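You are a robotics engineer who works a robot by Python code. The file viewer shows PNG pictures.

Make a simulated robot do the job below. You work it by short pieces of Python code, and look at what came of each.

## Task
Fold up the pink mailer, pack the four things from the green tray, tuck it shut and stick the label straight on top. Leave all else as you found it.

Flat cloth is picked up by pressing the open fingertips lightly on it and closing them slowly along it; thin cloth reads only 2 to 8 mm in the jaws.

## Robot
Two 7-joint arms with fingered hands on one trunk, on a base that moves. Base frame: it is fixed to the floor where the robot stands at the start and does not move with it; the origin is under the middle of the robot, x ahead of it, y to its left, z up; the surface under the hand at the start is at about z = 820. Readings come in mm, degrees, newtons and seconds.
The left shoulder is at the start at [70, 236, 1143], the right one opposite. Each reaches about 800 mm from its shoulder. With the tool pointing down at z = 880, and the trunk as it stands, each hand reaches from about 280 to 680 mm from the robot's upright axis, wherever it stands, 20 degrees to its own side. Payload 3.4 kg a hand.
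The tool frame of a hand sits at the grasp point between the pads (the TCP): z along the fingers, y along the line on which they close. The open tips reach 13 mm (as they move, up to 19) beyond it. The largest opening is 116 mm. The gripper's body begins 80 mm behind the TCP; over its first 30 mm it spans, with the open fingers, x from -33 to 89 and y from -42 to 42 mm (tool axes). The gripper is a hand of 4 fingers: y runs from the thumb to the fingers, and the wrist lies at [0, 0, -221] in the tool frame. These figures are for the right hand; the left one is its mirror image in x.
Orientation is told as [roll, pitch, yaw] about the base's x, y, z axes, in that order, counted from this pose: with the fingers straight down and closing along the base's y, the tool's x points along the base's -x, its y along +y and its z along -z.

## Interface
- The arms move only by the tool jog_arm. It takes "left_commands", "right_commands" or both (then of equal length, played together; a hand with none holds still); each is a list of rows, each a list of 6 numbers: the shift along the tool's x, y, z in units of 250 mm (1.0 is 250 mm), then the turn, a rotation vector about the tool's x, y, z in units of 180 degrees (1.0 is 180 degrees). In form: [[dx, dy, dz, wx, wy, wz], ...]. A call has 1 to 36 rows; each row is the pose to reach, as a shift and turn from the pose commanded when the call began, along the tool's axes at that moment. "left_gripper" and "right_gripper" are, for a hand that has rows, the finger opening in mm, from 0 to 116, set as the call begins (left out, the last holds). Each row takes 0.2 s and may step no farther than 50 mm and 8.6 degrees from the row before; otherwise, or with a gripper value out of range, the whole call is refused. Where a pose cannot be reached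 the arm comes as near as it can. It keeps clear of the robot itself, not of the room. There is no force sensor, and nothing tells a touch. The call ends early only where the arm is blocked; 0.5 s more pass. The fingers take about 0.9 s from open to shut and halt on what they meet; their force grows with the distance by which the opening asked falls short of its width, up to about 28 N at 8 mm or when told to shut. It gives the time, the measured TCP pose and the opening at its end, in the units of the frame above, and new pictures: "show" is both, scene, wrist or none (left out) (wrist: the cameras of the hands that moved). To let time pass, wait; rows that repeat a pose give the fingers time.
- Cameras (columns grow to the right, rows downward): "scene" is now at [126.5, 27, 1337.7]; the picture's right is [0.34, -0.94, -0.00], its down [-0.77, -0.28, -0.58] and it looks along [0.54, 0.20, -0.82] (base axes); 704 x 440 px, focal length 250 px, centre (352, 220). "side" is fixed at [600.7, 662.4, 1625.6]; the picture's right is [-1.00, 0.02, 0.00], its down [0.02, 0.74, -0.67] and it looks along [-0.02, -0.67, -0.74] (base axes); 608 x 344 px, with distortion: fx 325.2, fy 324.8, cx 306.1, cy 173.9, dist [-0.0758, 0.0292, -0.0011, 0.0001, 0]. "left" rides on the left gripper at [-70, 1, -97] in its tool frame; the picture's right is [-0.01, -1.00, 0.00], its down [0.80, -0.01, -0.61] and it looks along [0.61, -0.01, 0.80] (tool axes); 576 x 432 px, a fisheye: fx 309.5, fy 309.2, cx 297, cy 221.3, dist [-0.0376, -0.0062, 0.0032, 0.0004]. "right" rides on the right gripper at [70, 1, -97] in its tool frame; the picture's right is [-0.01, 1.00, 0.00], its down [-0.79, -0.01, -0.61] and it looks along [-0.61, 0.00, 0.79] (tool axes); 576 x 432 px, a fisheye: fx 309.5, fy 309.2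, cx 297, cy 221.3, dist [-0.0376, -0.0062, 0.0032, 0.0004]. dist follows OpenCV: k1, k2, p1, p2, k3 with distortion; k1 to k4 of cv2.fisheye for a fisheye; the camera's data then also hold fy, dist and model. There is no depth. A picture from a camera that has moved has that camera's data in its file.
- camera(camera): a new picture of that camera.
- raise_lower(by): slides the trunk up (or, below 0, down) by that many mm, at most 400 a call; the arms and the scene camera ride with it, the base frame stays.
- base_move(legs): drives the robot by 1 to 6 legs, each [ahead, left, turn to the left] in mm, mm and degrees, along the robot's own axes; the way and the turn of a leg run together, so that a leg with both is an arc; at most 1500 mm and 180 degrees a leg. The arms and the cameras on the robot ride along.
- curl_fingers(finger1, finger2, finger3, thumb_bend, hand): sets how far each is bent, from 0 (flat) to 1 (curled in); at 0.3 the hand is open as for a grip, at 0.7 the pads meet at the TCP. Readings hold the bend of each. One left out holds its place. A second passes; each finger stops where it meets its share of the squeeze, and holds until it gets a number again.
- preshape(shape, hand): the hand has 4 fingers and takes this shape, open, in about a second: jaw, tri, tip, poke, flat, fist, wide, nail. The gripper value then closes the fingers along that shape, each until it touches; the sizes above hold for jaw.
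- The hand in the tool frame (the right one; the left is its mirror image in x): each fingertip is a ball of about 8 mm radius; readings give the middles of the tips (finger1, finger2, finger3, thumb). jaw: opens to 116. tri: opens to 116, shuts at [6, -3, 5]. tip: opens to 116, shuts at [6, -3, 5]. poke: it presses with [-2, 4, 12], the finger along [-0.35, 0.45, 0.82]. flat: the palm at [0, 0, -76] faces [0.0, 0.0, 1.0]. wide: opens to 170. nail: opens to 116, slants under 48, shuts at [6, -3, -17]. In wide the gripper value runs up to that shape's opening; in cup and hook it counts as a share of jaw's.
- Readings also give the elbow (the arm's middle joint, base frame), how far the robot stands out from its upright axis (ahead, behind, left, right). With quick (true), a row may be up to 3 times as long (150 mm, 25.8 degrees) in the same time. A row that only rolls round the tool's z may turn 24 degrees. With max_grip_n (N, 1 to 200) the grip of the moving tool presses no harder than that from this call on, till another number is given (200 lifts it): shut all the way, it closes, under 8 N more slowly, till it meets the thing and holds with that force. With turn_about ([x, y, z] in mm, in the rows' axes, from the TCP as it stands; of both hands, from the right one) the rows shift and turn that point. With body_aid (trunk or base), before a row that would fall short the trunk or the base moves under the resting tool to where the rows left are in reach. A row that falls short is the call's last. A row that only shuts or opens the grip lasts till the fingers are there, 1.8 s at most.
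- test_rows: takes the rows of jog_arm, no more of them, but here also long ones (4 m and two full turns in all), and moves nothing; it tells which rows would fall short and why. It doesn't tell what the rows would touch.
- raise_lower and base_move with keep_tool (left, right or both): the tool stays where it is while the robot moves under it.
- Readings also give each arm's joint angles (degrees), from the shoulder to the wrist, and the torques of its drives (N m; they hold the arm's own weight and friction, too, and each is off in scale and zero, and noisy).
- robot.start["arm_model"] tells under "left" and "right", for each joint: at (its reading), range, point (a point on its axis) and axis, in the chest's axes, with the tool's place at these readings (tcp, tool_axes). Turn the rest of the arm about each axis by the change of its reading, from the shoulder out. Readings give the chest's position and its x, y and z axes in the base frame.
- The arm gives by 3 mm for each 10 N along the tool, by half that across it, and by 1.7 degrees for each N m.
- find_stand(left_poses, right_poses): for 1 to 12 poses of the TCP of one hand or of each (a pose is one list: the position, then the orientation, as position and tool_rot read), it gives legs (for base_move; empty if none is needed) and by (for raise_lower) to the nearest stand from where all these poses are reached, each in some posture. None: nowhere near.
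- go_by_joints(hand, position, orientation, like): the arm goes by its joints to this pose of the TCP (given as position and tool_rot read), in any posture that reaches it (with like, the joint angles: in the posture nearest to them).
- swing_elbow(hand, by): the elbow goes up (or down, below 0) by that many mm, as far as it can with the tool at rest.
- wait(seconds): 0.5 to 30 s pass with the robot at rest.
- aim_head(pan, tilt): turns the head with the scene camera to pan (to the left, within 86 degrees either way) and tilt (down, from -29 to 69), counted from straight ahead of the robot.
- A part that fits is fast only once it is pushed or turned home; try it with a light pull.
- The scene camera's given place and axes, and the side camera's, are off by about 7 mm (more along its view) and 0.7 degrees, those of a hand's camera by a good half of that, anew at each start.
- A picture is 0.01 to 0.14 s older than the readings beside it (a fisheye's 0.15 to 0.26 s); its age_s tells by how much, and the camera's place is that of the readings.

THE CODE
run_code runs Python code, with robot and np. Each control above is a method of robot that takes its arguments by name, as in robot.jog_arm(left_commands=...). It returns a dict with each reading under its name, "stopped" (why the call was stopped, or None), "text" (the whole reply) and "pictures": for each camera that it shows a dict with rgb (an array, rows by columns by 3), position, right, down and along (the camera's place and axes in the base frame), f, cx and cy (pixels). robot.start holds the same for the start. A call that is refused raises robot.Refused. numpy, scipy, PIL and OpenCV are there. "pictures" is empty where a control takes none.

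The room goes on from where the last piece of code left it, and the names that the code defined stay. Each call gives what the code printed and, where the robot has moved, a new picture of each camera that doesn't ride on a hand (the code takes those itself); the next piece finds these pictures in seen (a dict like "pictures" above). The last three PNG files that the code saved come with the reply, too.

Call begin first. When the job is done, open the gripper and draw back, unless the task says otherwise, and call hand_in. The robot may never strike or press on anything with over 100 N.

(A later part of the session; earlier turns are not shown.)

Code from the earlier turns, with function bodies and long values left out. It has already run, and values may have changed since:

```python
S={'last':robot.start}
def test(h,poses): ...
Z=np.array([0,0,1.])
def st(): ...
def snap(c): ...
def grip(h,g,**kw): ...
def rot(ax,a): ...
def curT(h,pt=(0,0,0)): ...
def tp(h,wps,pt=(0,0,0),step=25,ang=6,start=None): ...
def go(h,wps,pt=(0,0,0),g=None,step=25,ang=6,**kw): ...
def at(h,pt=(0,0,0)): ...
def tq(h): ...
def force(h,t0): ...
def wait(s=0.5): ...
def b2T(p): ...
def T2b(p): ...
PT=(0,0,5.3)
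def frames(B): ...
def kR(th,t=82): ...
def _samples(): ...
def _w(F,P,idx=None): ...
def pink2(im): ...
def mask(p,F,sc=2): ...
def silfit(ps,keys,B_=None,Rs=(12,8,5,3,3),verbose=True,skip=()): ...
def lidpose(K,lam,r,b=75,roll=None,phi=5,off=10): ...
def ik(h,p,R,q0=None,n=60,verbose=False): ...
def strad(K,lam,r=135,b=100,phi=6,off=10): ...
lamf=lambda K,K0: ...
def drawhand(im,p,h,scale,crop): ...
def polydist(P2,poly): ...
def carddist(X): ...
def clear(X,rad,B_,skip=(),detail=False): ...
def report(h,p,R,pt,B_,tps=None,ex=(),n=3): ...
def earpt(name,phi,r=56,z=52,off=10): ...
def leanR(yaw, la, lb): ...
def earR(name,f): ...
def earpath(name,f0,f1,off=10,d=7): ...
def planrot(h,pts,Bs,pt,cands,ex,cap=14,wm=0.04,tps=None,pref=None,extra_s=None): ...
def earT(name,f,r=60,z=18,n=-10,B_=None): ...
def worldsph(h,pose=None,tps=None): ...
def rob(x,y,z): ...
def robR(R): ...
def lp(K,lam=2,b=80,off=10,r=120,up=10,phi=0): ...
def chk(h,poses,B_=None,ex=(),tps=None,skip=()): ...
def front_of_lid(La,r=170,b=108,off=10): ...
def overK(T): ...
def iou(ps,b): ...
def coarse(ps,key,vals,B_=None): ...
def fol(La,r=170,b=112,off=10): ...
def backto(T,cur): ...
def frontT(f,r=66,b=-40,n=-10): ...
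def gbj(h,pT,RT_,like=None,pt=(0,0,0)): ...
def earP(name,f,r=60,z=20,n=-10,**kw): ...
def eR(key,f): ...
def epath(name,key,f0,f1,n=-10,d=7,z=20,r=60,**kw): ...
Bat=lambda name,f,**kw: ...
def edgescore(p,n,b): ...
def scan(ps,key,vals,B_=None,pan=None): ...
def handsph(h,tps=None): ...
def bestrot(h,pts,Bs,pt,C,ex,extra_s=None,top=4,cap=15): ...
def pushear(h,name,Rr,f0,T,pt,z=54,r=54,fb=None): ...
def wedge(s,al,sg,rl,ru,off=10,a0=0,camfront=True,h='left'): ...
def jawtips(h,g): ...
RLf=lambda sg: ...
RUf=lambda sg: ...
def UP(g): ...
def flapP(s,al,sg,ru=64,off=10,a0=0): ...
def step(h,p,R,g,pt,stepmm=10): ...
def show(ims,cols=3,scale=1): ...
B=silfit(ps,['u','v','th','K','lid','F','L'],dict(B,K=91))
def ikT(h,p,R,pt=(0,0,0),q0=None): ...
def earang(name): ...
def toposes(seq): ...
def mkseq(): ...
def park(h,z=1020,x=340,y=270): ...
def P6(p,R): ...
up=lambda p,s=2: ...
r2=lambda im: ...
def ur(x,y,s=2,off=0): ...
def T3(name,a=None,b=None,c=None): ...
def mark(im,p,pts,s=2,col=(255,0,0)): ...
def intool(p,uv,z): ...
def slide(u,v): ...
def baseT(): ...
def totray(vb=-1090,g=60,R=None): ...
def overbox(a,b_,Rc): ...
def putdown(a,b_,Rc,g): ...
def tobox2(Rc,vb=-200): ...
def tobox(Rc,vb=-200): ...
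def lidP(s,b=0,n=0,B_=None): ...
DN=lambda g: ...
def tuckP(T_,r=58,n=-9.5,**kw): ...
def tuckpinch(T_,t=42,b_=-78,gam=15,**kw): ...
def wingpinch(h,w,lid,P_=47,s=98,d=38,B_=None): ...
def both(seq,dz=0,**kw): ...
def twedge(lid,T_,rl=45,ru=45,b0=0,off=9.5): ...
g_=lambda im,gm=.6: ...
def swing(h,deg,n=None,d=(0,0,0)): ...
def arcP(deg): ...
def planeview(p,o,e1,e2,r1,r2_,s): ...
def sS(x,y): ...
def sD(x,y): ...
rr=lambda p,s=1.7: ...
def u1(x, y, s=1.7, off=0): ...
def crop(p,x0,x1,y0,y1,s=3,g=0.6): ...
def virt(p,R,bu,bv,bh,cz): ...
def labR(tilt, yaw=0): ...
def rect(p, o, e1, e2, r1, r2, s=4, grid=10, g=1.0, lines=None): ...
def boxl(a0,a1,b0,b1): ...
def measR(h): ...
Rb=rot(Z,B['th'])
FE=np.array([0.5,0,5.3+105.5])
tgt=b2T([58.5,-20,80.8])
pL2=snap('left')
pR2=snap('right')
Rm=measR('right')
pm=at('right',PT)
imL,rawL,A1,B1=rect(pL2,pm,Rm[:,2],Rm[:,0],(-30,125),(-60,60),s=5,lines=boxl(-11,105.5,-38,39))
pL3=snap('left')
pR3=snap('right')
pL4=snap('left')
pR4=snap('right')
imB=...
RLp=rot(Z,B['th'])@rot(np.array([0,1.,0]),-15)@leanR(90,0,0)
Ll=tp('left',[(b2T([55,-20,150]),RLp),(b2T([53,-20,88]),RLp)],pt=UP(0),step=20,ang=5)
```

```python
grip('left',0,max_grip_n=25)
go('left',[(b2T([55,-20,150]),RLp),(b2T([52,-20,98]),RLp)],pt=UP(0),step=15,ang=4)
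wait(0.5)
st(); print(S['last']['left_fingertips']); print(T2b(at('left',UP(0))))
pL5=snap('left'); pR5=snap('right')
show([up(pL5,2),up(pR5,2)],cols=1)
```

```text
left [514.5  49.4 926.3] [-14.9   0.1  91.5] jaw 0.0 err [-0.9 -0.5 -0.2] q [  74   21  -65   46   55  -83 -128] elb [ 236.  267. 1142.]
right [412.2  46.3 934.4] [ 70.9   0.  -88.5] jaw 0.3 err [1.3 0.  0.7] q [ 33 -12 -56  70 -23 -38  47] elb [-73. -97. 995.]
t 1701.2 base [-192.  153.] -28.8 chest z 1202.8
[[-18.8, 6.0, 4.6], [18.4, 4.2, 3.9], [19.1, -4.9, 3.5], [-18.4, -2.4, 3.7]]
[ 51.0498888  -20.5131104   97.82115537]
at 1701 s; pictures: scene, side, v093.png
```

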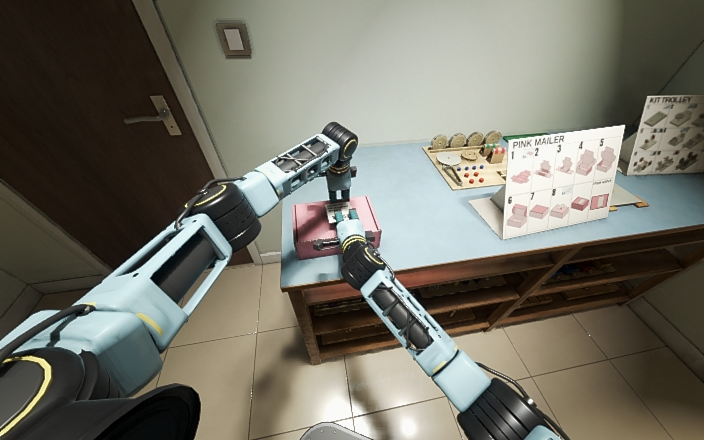

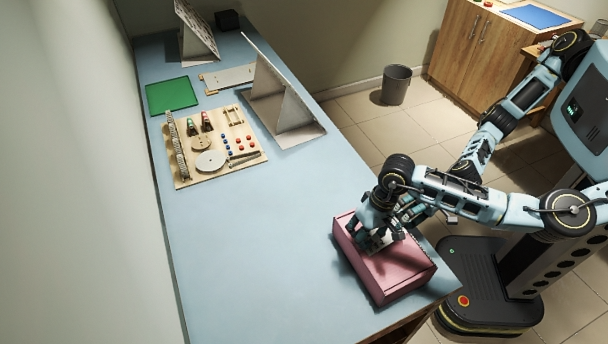

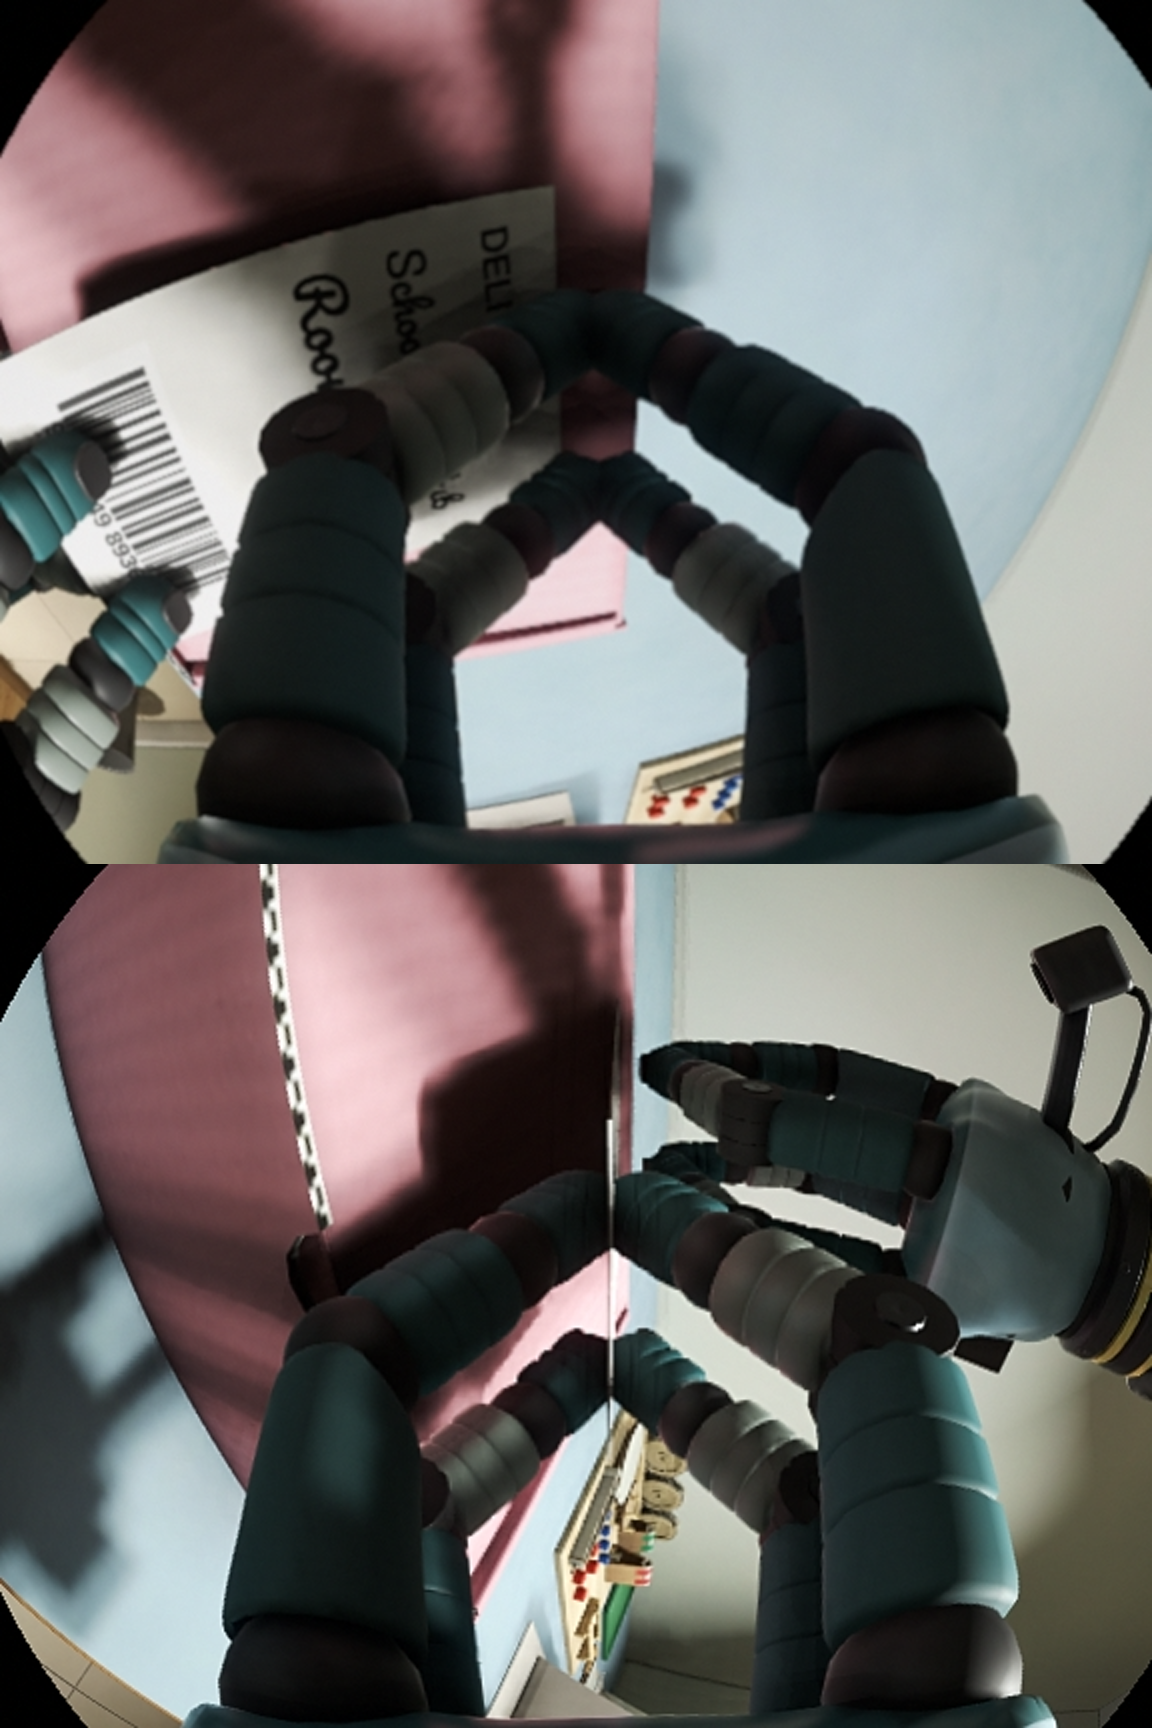

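```python
go('left',[(b2T([45,-20,96]),RLp)],pt=UP(0),step=5,ang=4)
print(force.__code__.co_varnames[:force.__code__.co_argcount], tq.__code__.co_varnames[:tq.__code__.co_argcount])
for z in [92,89,87,85.5,84]:
    go('left',[(b2T([45,-20,z]),RLp)],pt=UP(0),step=2,ang=4)
    print(z,T2b(at('left',UP(0))).round(1), S['last']['left_joint torques'], S['last']['left_fingertips'][0], S['last']['left_fingertips'][2])
pL6=snap('left'); pR6=snap('right')
show([g_(up(pL6,2),0.7) if False else crop(pL6,0,576,0,432,s=2,g=0.7),crop(pR6,0,576,0,432,s=2,g=0.7)],cols=1)
```

```text
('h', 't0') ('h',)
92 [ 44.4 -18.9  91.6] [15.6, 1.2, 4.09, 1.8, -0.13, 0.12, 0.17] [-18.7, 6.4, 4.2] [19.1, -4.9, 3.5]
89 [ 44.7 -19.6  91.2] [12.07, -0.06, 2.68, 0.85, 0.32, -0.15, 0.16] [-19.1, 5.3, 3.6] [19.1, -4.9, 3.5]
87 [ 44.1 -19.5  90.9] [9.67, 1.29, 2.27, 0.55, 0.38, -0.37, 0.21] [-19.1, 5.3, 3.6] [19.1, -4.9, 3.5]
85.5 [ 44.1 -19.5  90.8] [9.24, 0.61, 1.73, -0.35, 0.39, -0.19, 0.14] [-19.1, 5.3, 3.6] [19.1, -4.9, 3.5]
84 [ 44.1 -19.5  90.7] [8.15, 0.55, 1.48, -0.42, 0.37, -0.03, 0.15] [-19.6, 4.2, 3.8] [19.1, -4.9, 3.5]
at 1705 s; pictures: scene, side, v094.png
```

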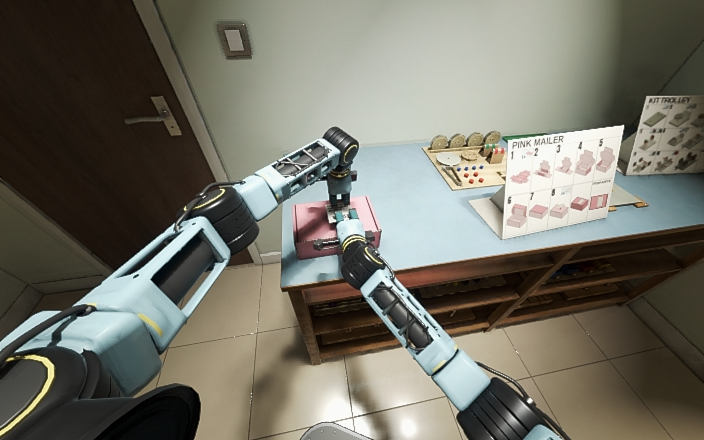

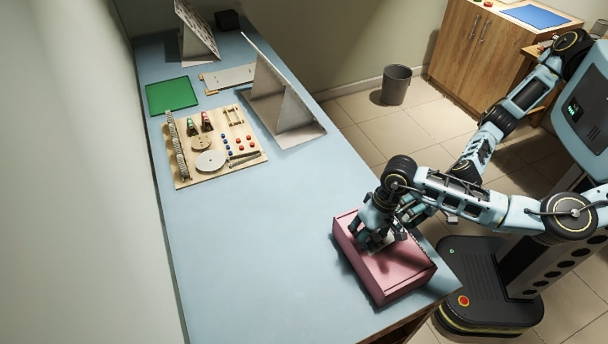

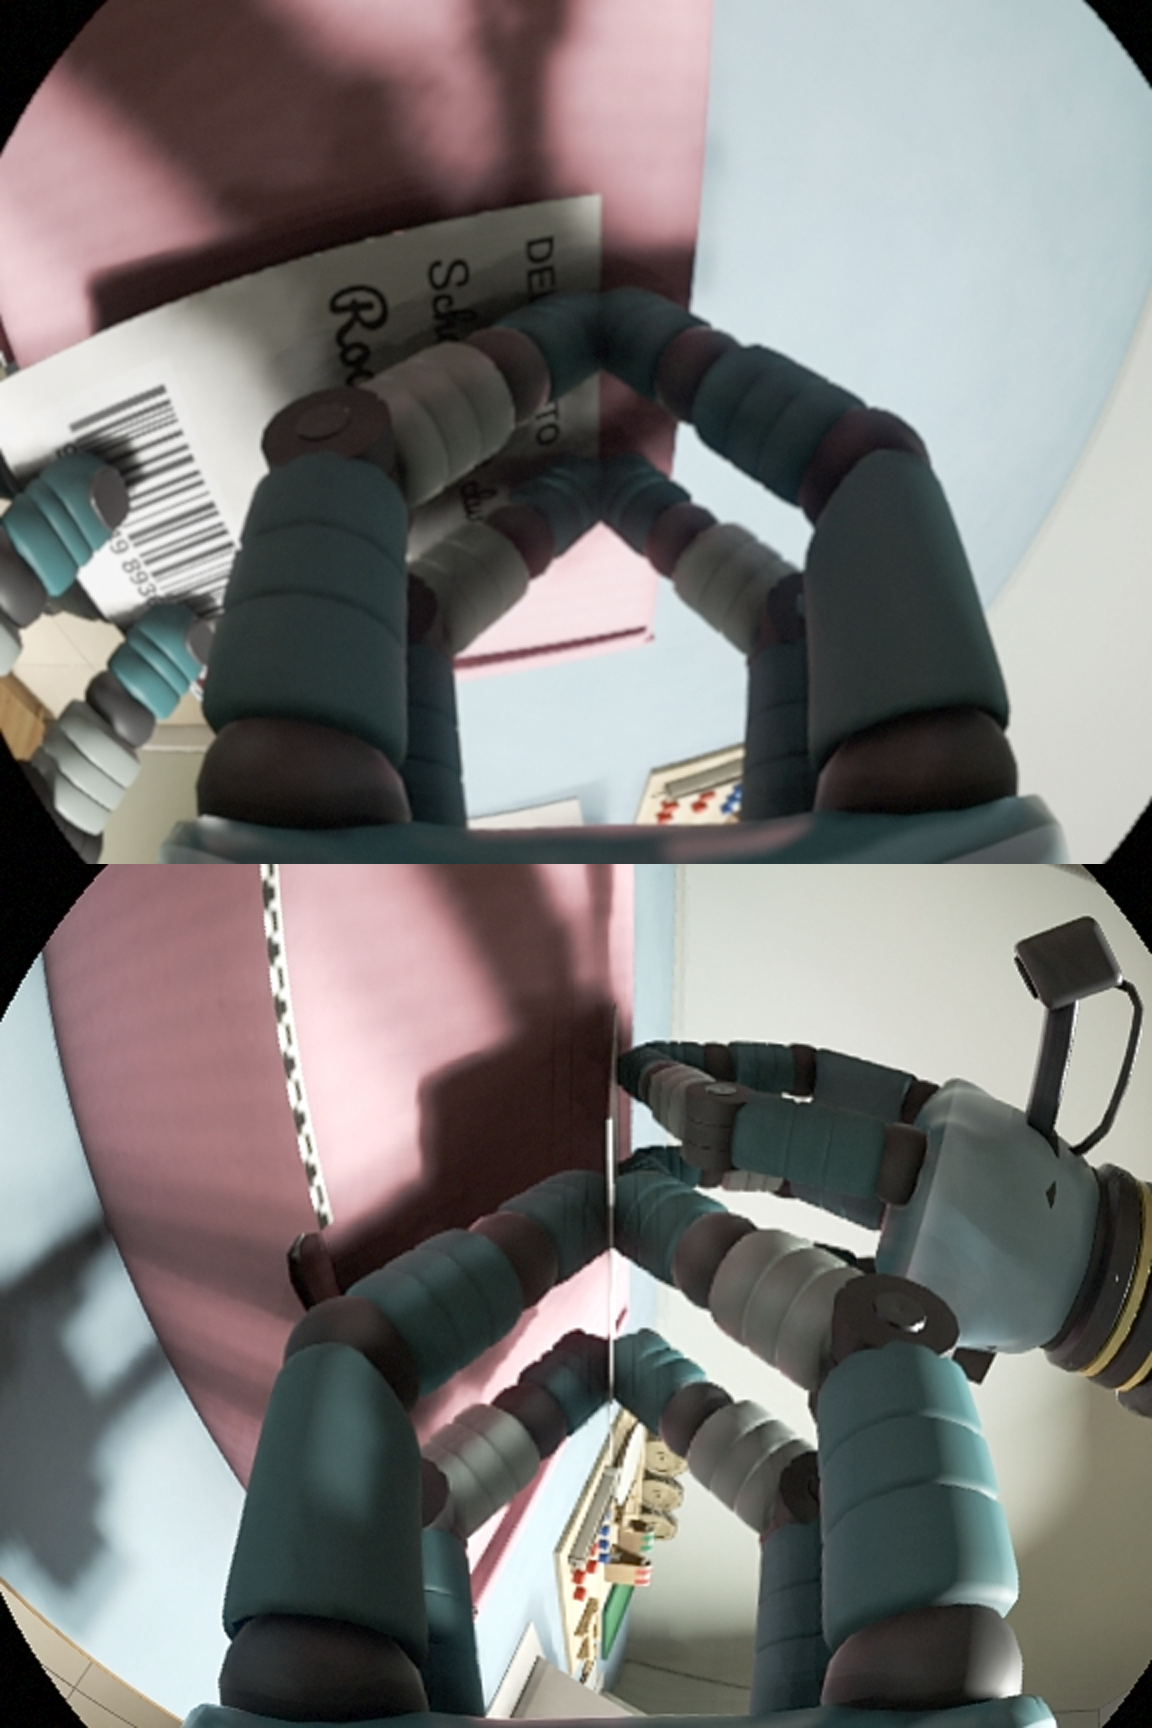

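```python
go('left',[(b2T([45,-20,85.5]),RLp)],pt=UP(0),step=2,ang=4)
pr,Rr_=curT('right',PT)
go('right',[(pr+np.array([0,0,2.5]),Rr_)],pt=PT,step=2)
grip('right',10)
print(S['last']['right_gripper_width'],S['last']['right_fingertips'])
pR7=snap('right')
pr,Rr_=curT('right',PT)
go('right',[(pr-Rr_[:,2]*8,Rr_)],pt=PT,step=2)
pR8=snap('right'); pL8=snap('left')
print(T2b(at('left',UP(0))).round(1), S['last']['left_joint torques'])
show([crop(pR7,150,450,0,320,s=3,g=0.7),crop(pR8,150,450,0,320,s=3,g=0.7),crop(pL8,0,400,50,370,s=3,g=0.7)],cols=2)
```

```text
11.0 [[19.7, 12.9, 4.0], [-19.1, 13.4, 3.7], [-18.8, -14.8, 4.8], [18.7, -12.7, 4.5]]
[ 44.1 -20.4  91.6] [9.75, 0.22, 1.9, 0.33, 0.66, -0.57, 0.17]
at 1709 s; pictures: scene, side
```

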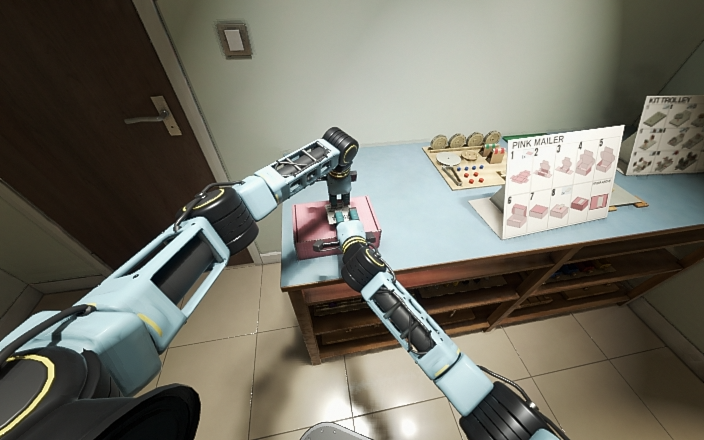

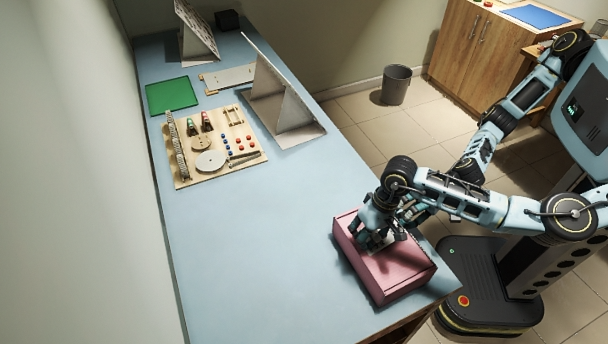

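View /workdir/runs/start0/v095.png

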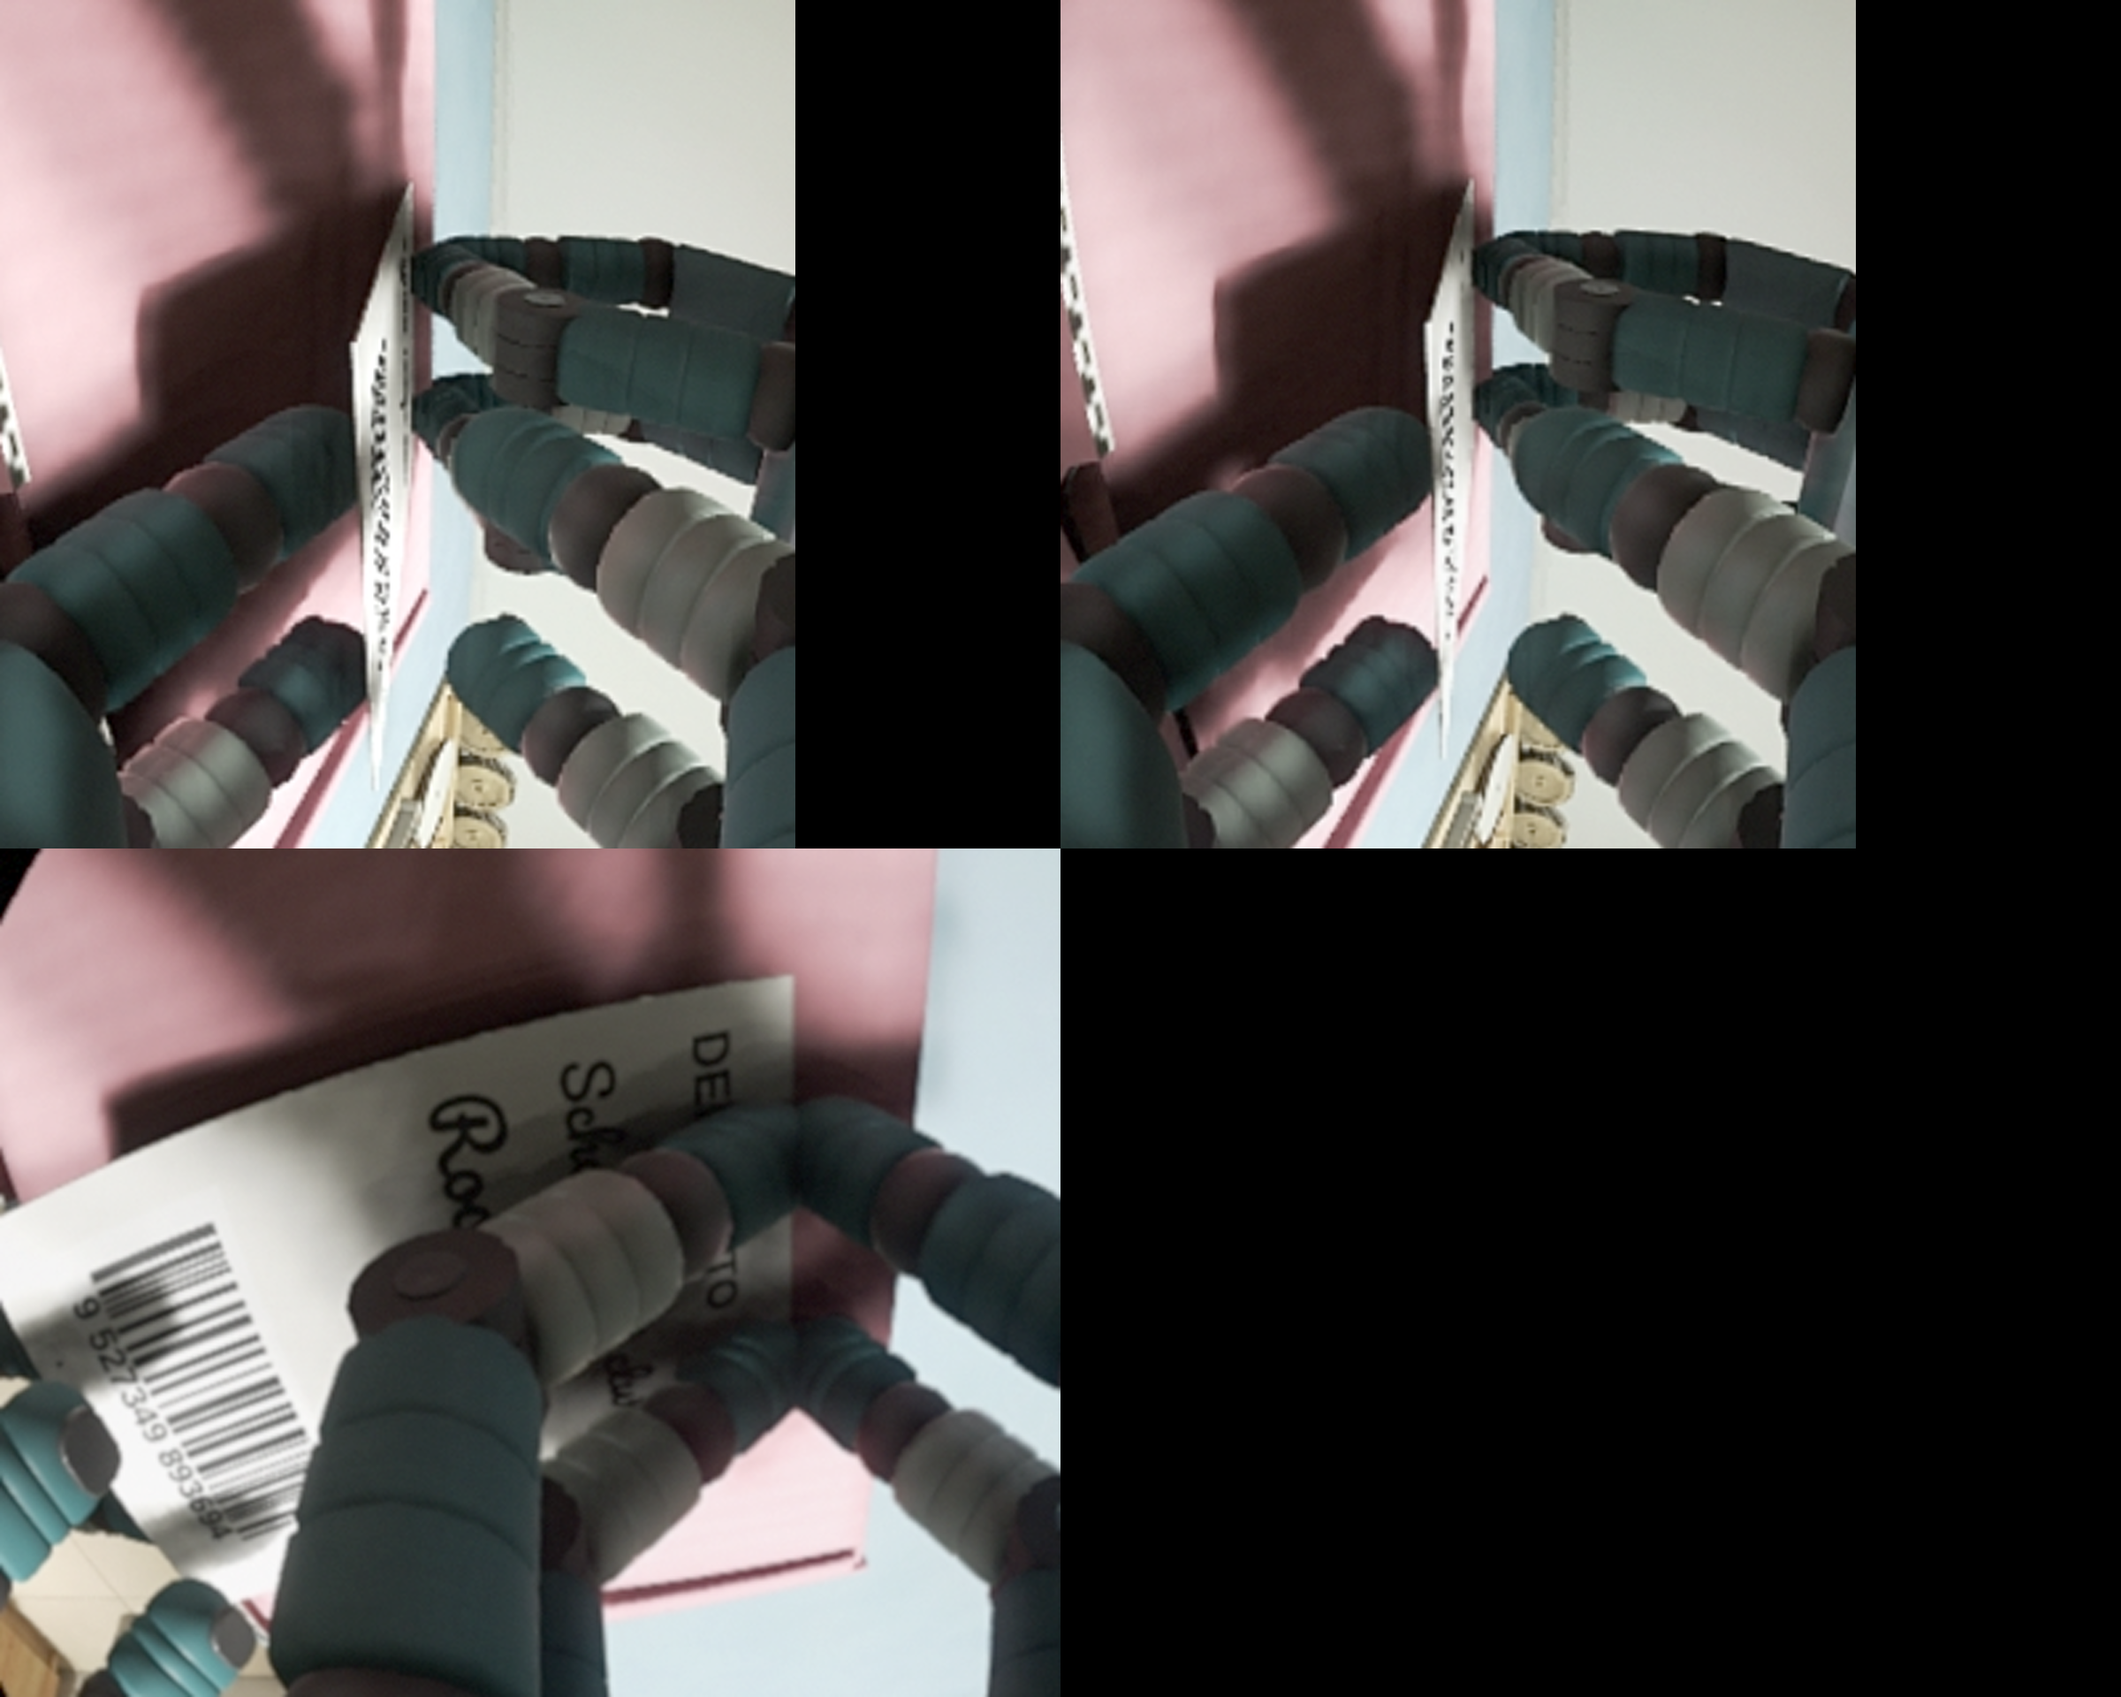

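```python
pr,Rr_=curT('right',PT)
go('right',[(pr-Rr_[:,2]*20,Rr_)],pt=PT,step=1.2)
wait(0.5)
pR9=snap('right'); pL9=snap('left')
print(T2b(at('left',UP(0))).round(1), S['last']['left_joint torques'])
imB,rawB,A2,B2=rect(pL9,b2T([0,0,80]),Rb[:,0],Rb[:,1],(-100,100),(-140,140),s=4,g=0.7,lines=boxl(-76.5,76.5,-108.5,108.5)+boxl(-58,58.5,-58.5,18.5))
show([crop(pR9,0,576,0,432,s=2,g=0.7),imB],cols=1)
```

```text
[ 43.9 -19.5  89.4] [12.25, 0.65, 2.9, 0.72, 0.19, 0.14, 0.17]
at 1714 s; pictures: scene, side, v096.png
```

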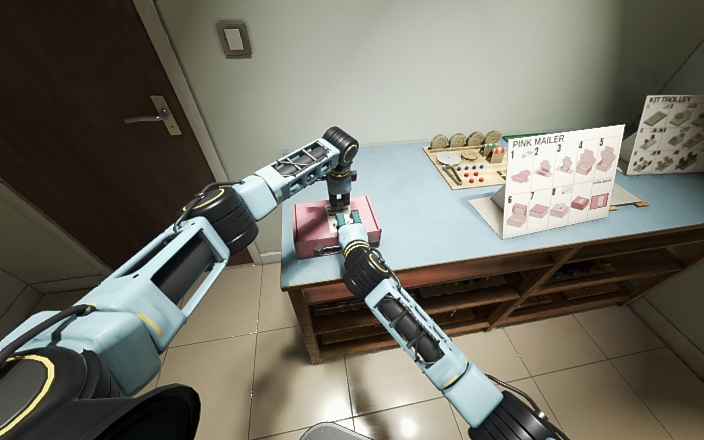

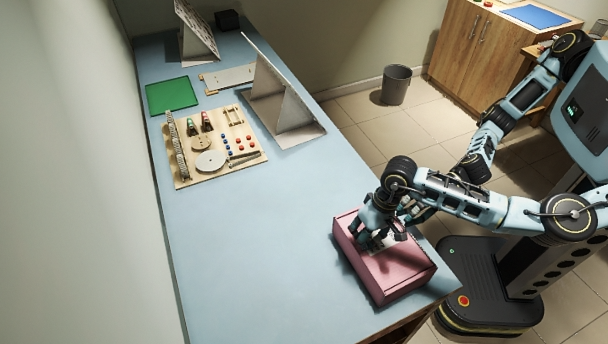

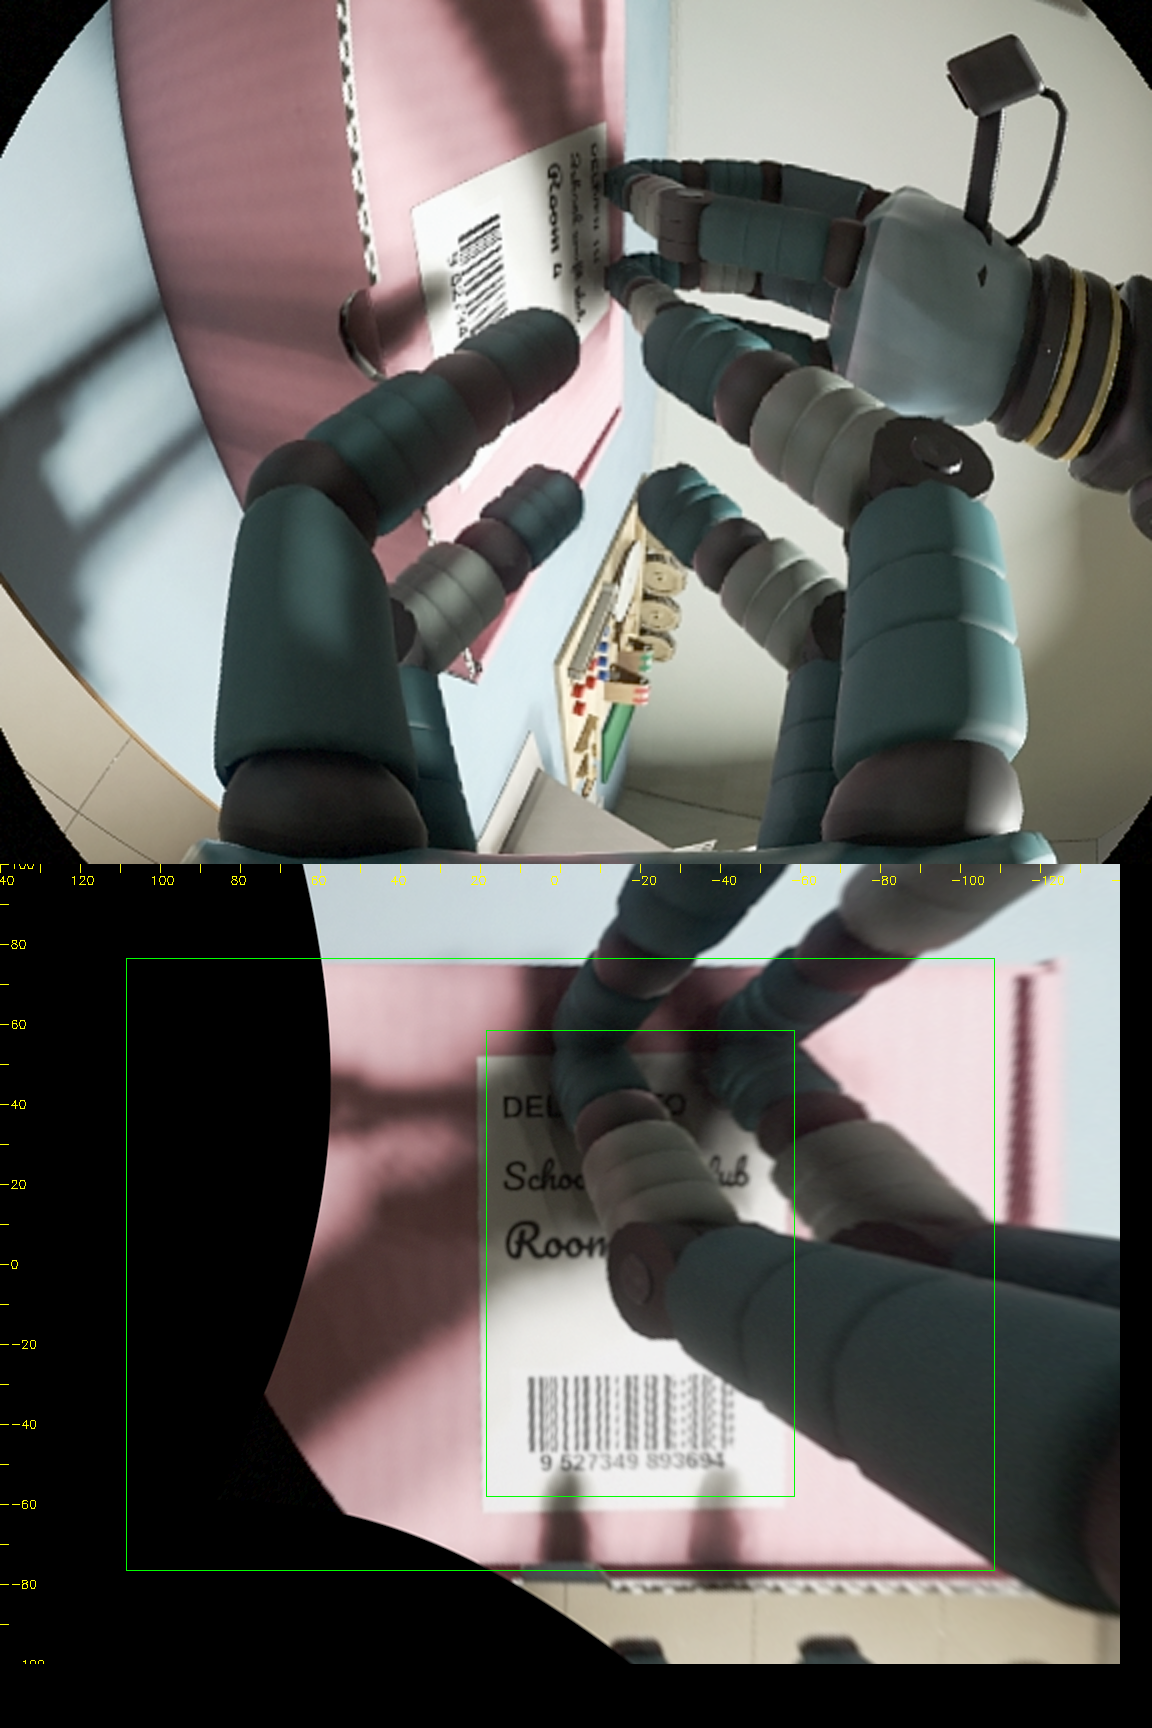

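```python
pr,Rr_=curT('right',PT)
go('right',[(pr-Rr_[:,2]*40+np.array([0,0,15]),Rr_),(np.array([330,-110,1000.]),Rr_)],pt=PT,step=15)
go('left',[(b2T([45,-20,100]),RLp)],pt=UP(0),step=3)
go('left',[(b2T([20,0,150]),RLp),(b2T([0,70,195]),leanR(90+B['th'],0,0))],pt=PT,step=15,g=None)
grip('left',110)
wait(0.5)
pLa=snap('left')
imB,rawB,A2,B2=rect(pLa,b2T([0,0,80]),Rb[:,0],Rb[:,1],(-100,100),(-140,140),s=5,g=1,lines=boxl(-76.5,76.5,-108.5,108.5)+boxl(-58,58.5,-58.5,18.5))
show([imB],cols=1)
```

```text
at 1723 s; pictures: scene, side, v097.png
```

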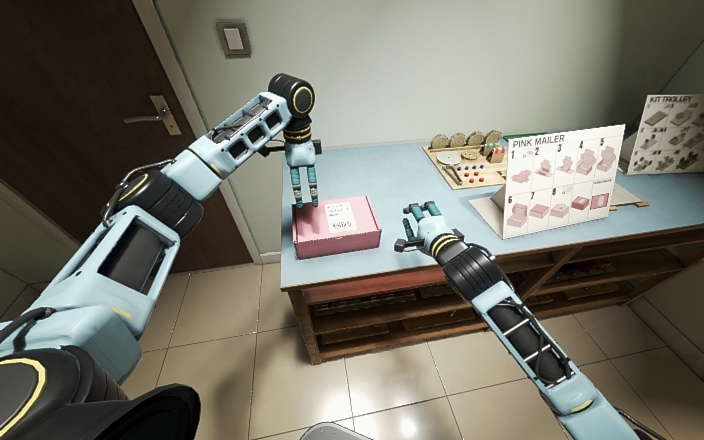

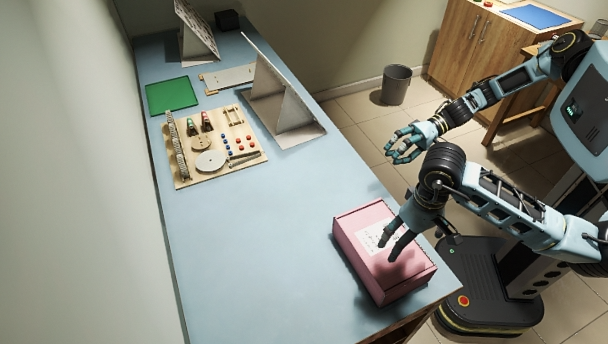

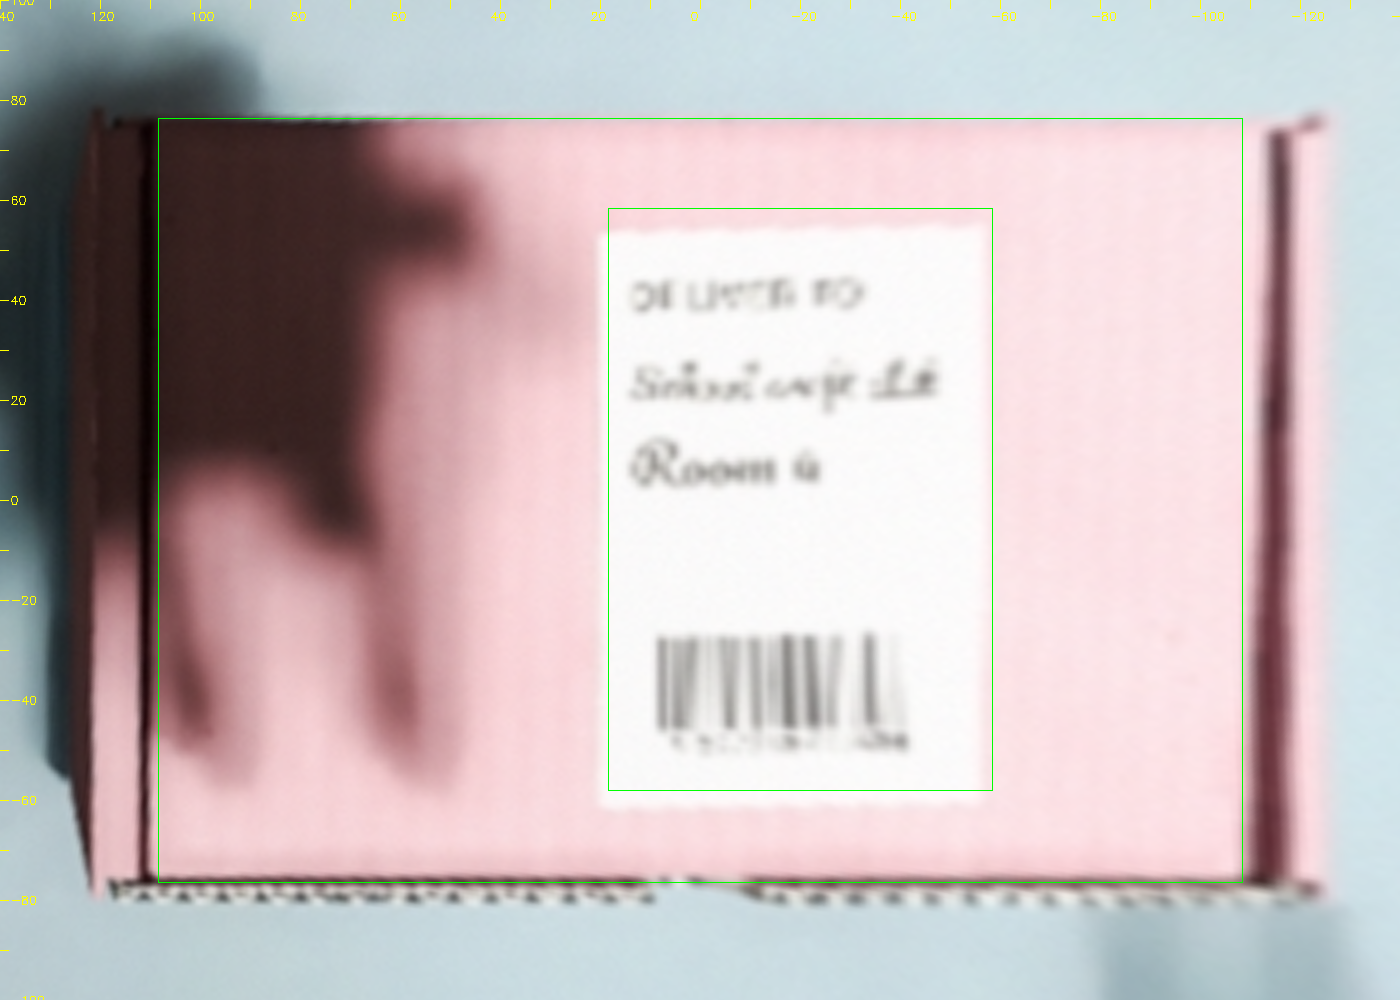

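```python
grip('left',0,max_grip_n=25)
RLq=rot(Z,B['th'])@rot(np.array([0,1.,0]),-5)@leanR(90,0,0)
def press(a,b,lag=4.5,hold=0.8):
    top=81-(47-a)*0.035
    z=top+8-1.3
    go('left',[(b2T([a,b,z+9]),RLq)],pt=PT,step=12)
    t0=S['last']['left_joint torques'][0]
    go('left',[(b2T([a,b,z-2]),RLq)],pt=PT,step=2.5)
    zc=z-2
    for i in range(3):
        m=T2b(at('left',PT))[2]
        if m-zc>=lag-0.7: break
        zc=max(m-lag,zc-3)
        go('left',[(b2T([a,b,zc]),RLq)],pt=PT,step=1.5)
    wait(hold)
    m=T2b(at('left',PT))
    print((a,b),'cmd',round(zc,1),'meas',m.round(1),'dT1',round(t0-S['last']['left_joint torques'][0],1))
    go('left',[(b2T([a,b,z+9]),RLq)],pt=PT,step=4)
go('left',[(b2T([-3,-18,120]),RLq)],pt=PT,step=15)
for a,b in [(-3,-18),(22,-18),(42,-18),(-26,-18),(-48,-18)]:
    press(a,b)
pLb=snap('left')
show([crop(pLb,0,576,0,432,s=2,g=0.8)],cols=1)
```

```text
(-3, -18) cmd 84.0 meas [ -2.9 -16.   89.1] dT1 5.2
(22, -18) cmd 84.8 meas [ 21.7 -19.8  91.3] dT1 5.7
(42, -18) cmd 85.5 meas [ 41.8 -18.6  90.1] dT1 5.5
(-26, -18) cmd 83.1 meas [-26.2 -18.   89.1] dT1 5.4
(-48, -18) cmd 82.4 meas [-47.6 -19.   86.2] dT1 4.8
at 1754 s; pictures: scene, side, v098.png
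```

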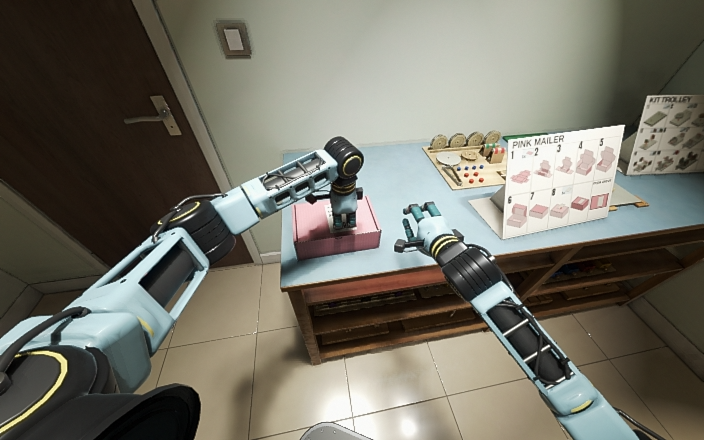

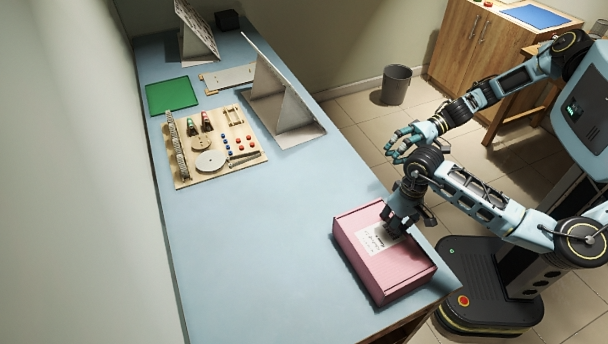

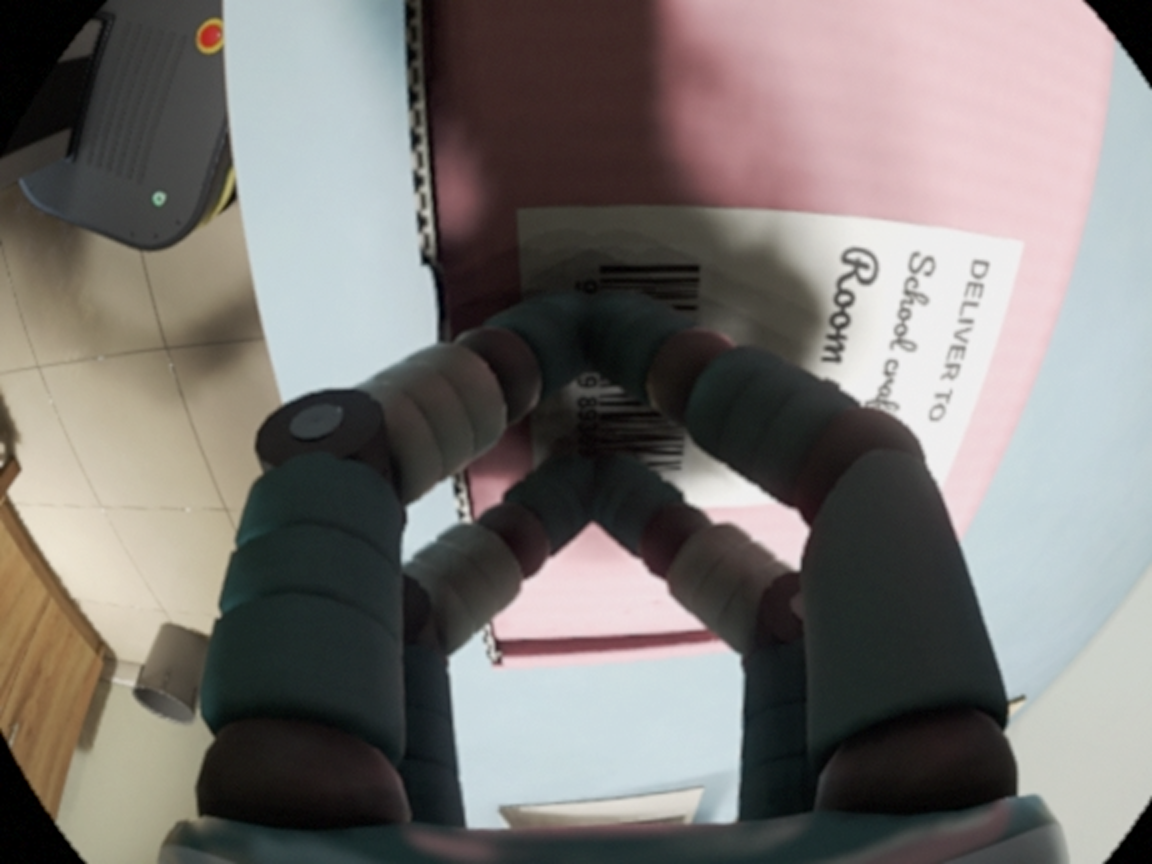

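```python
for a,b in [(-50,-7),(-50,-29),(-3,-29),(43,-29),(43,-7),(-3,-7)]:
    press(a,b,hold=0.6)
def look():
    go('left',[(b2T([0,0,150]),RLq),(b2T([0,70,195]),leanR(90+B['th'],0,0))],pt=PT,step=15)
    grip('left',110); wait(0.5)
    return snap('left')
pLc=look()
imB,rawC,A2,B2=rect(pLc,b2T([0,0,80]),Rb[:,0],Rb[:,1],(-100,100),(-140,140),s=5,g=1,lines=boxl(-76.5,76.5,-108.5,108.5)+boxl(-58,58.5,-58.5,18.5))
show([imB],cols=1)
```

```text
(-50, -7) cmd 82.3 meas [-50.6  -7.9  87.2] dT1 5.3
(-50, -29) cmd 82.3 meas [-50.2 -29.4  88.5] dT1 5.2
(-3, -29) cmd 84.0 meas [ -3.3 -30.3  88.9] dT1 4.5
(43, -29) cmd 85.6 meas [ 43.8 -29.7  90.4] dT1 6.6
(43, -7) cmd 84.5 meas [42.3 -6.5 88.9] dT1 5.5
(-3, -7) cmd 84.0 meas [-4.  -6.4 88.9] dT1 5.2
at 1784 s; pictures: scene, side, v099.png
```

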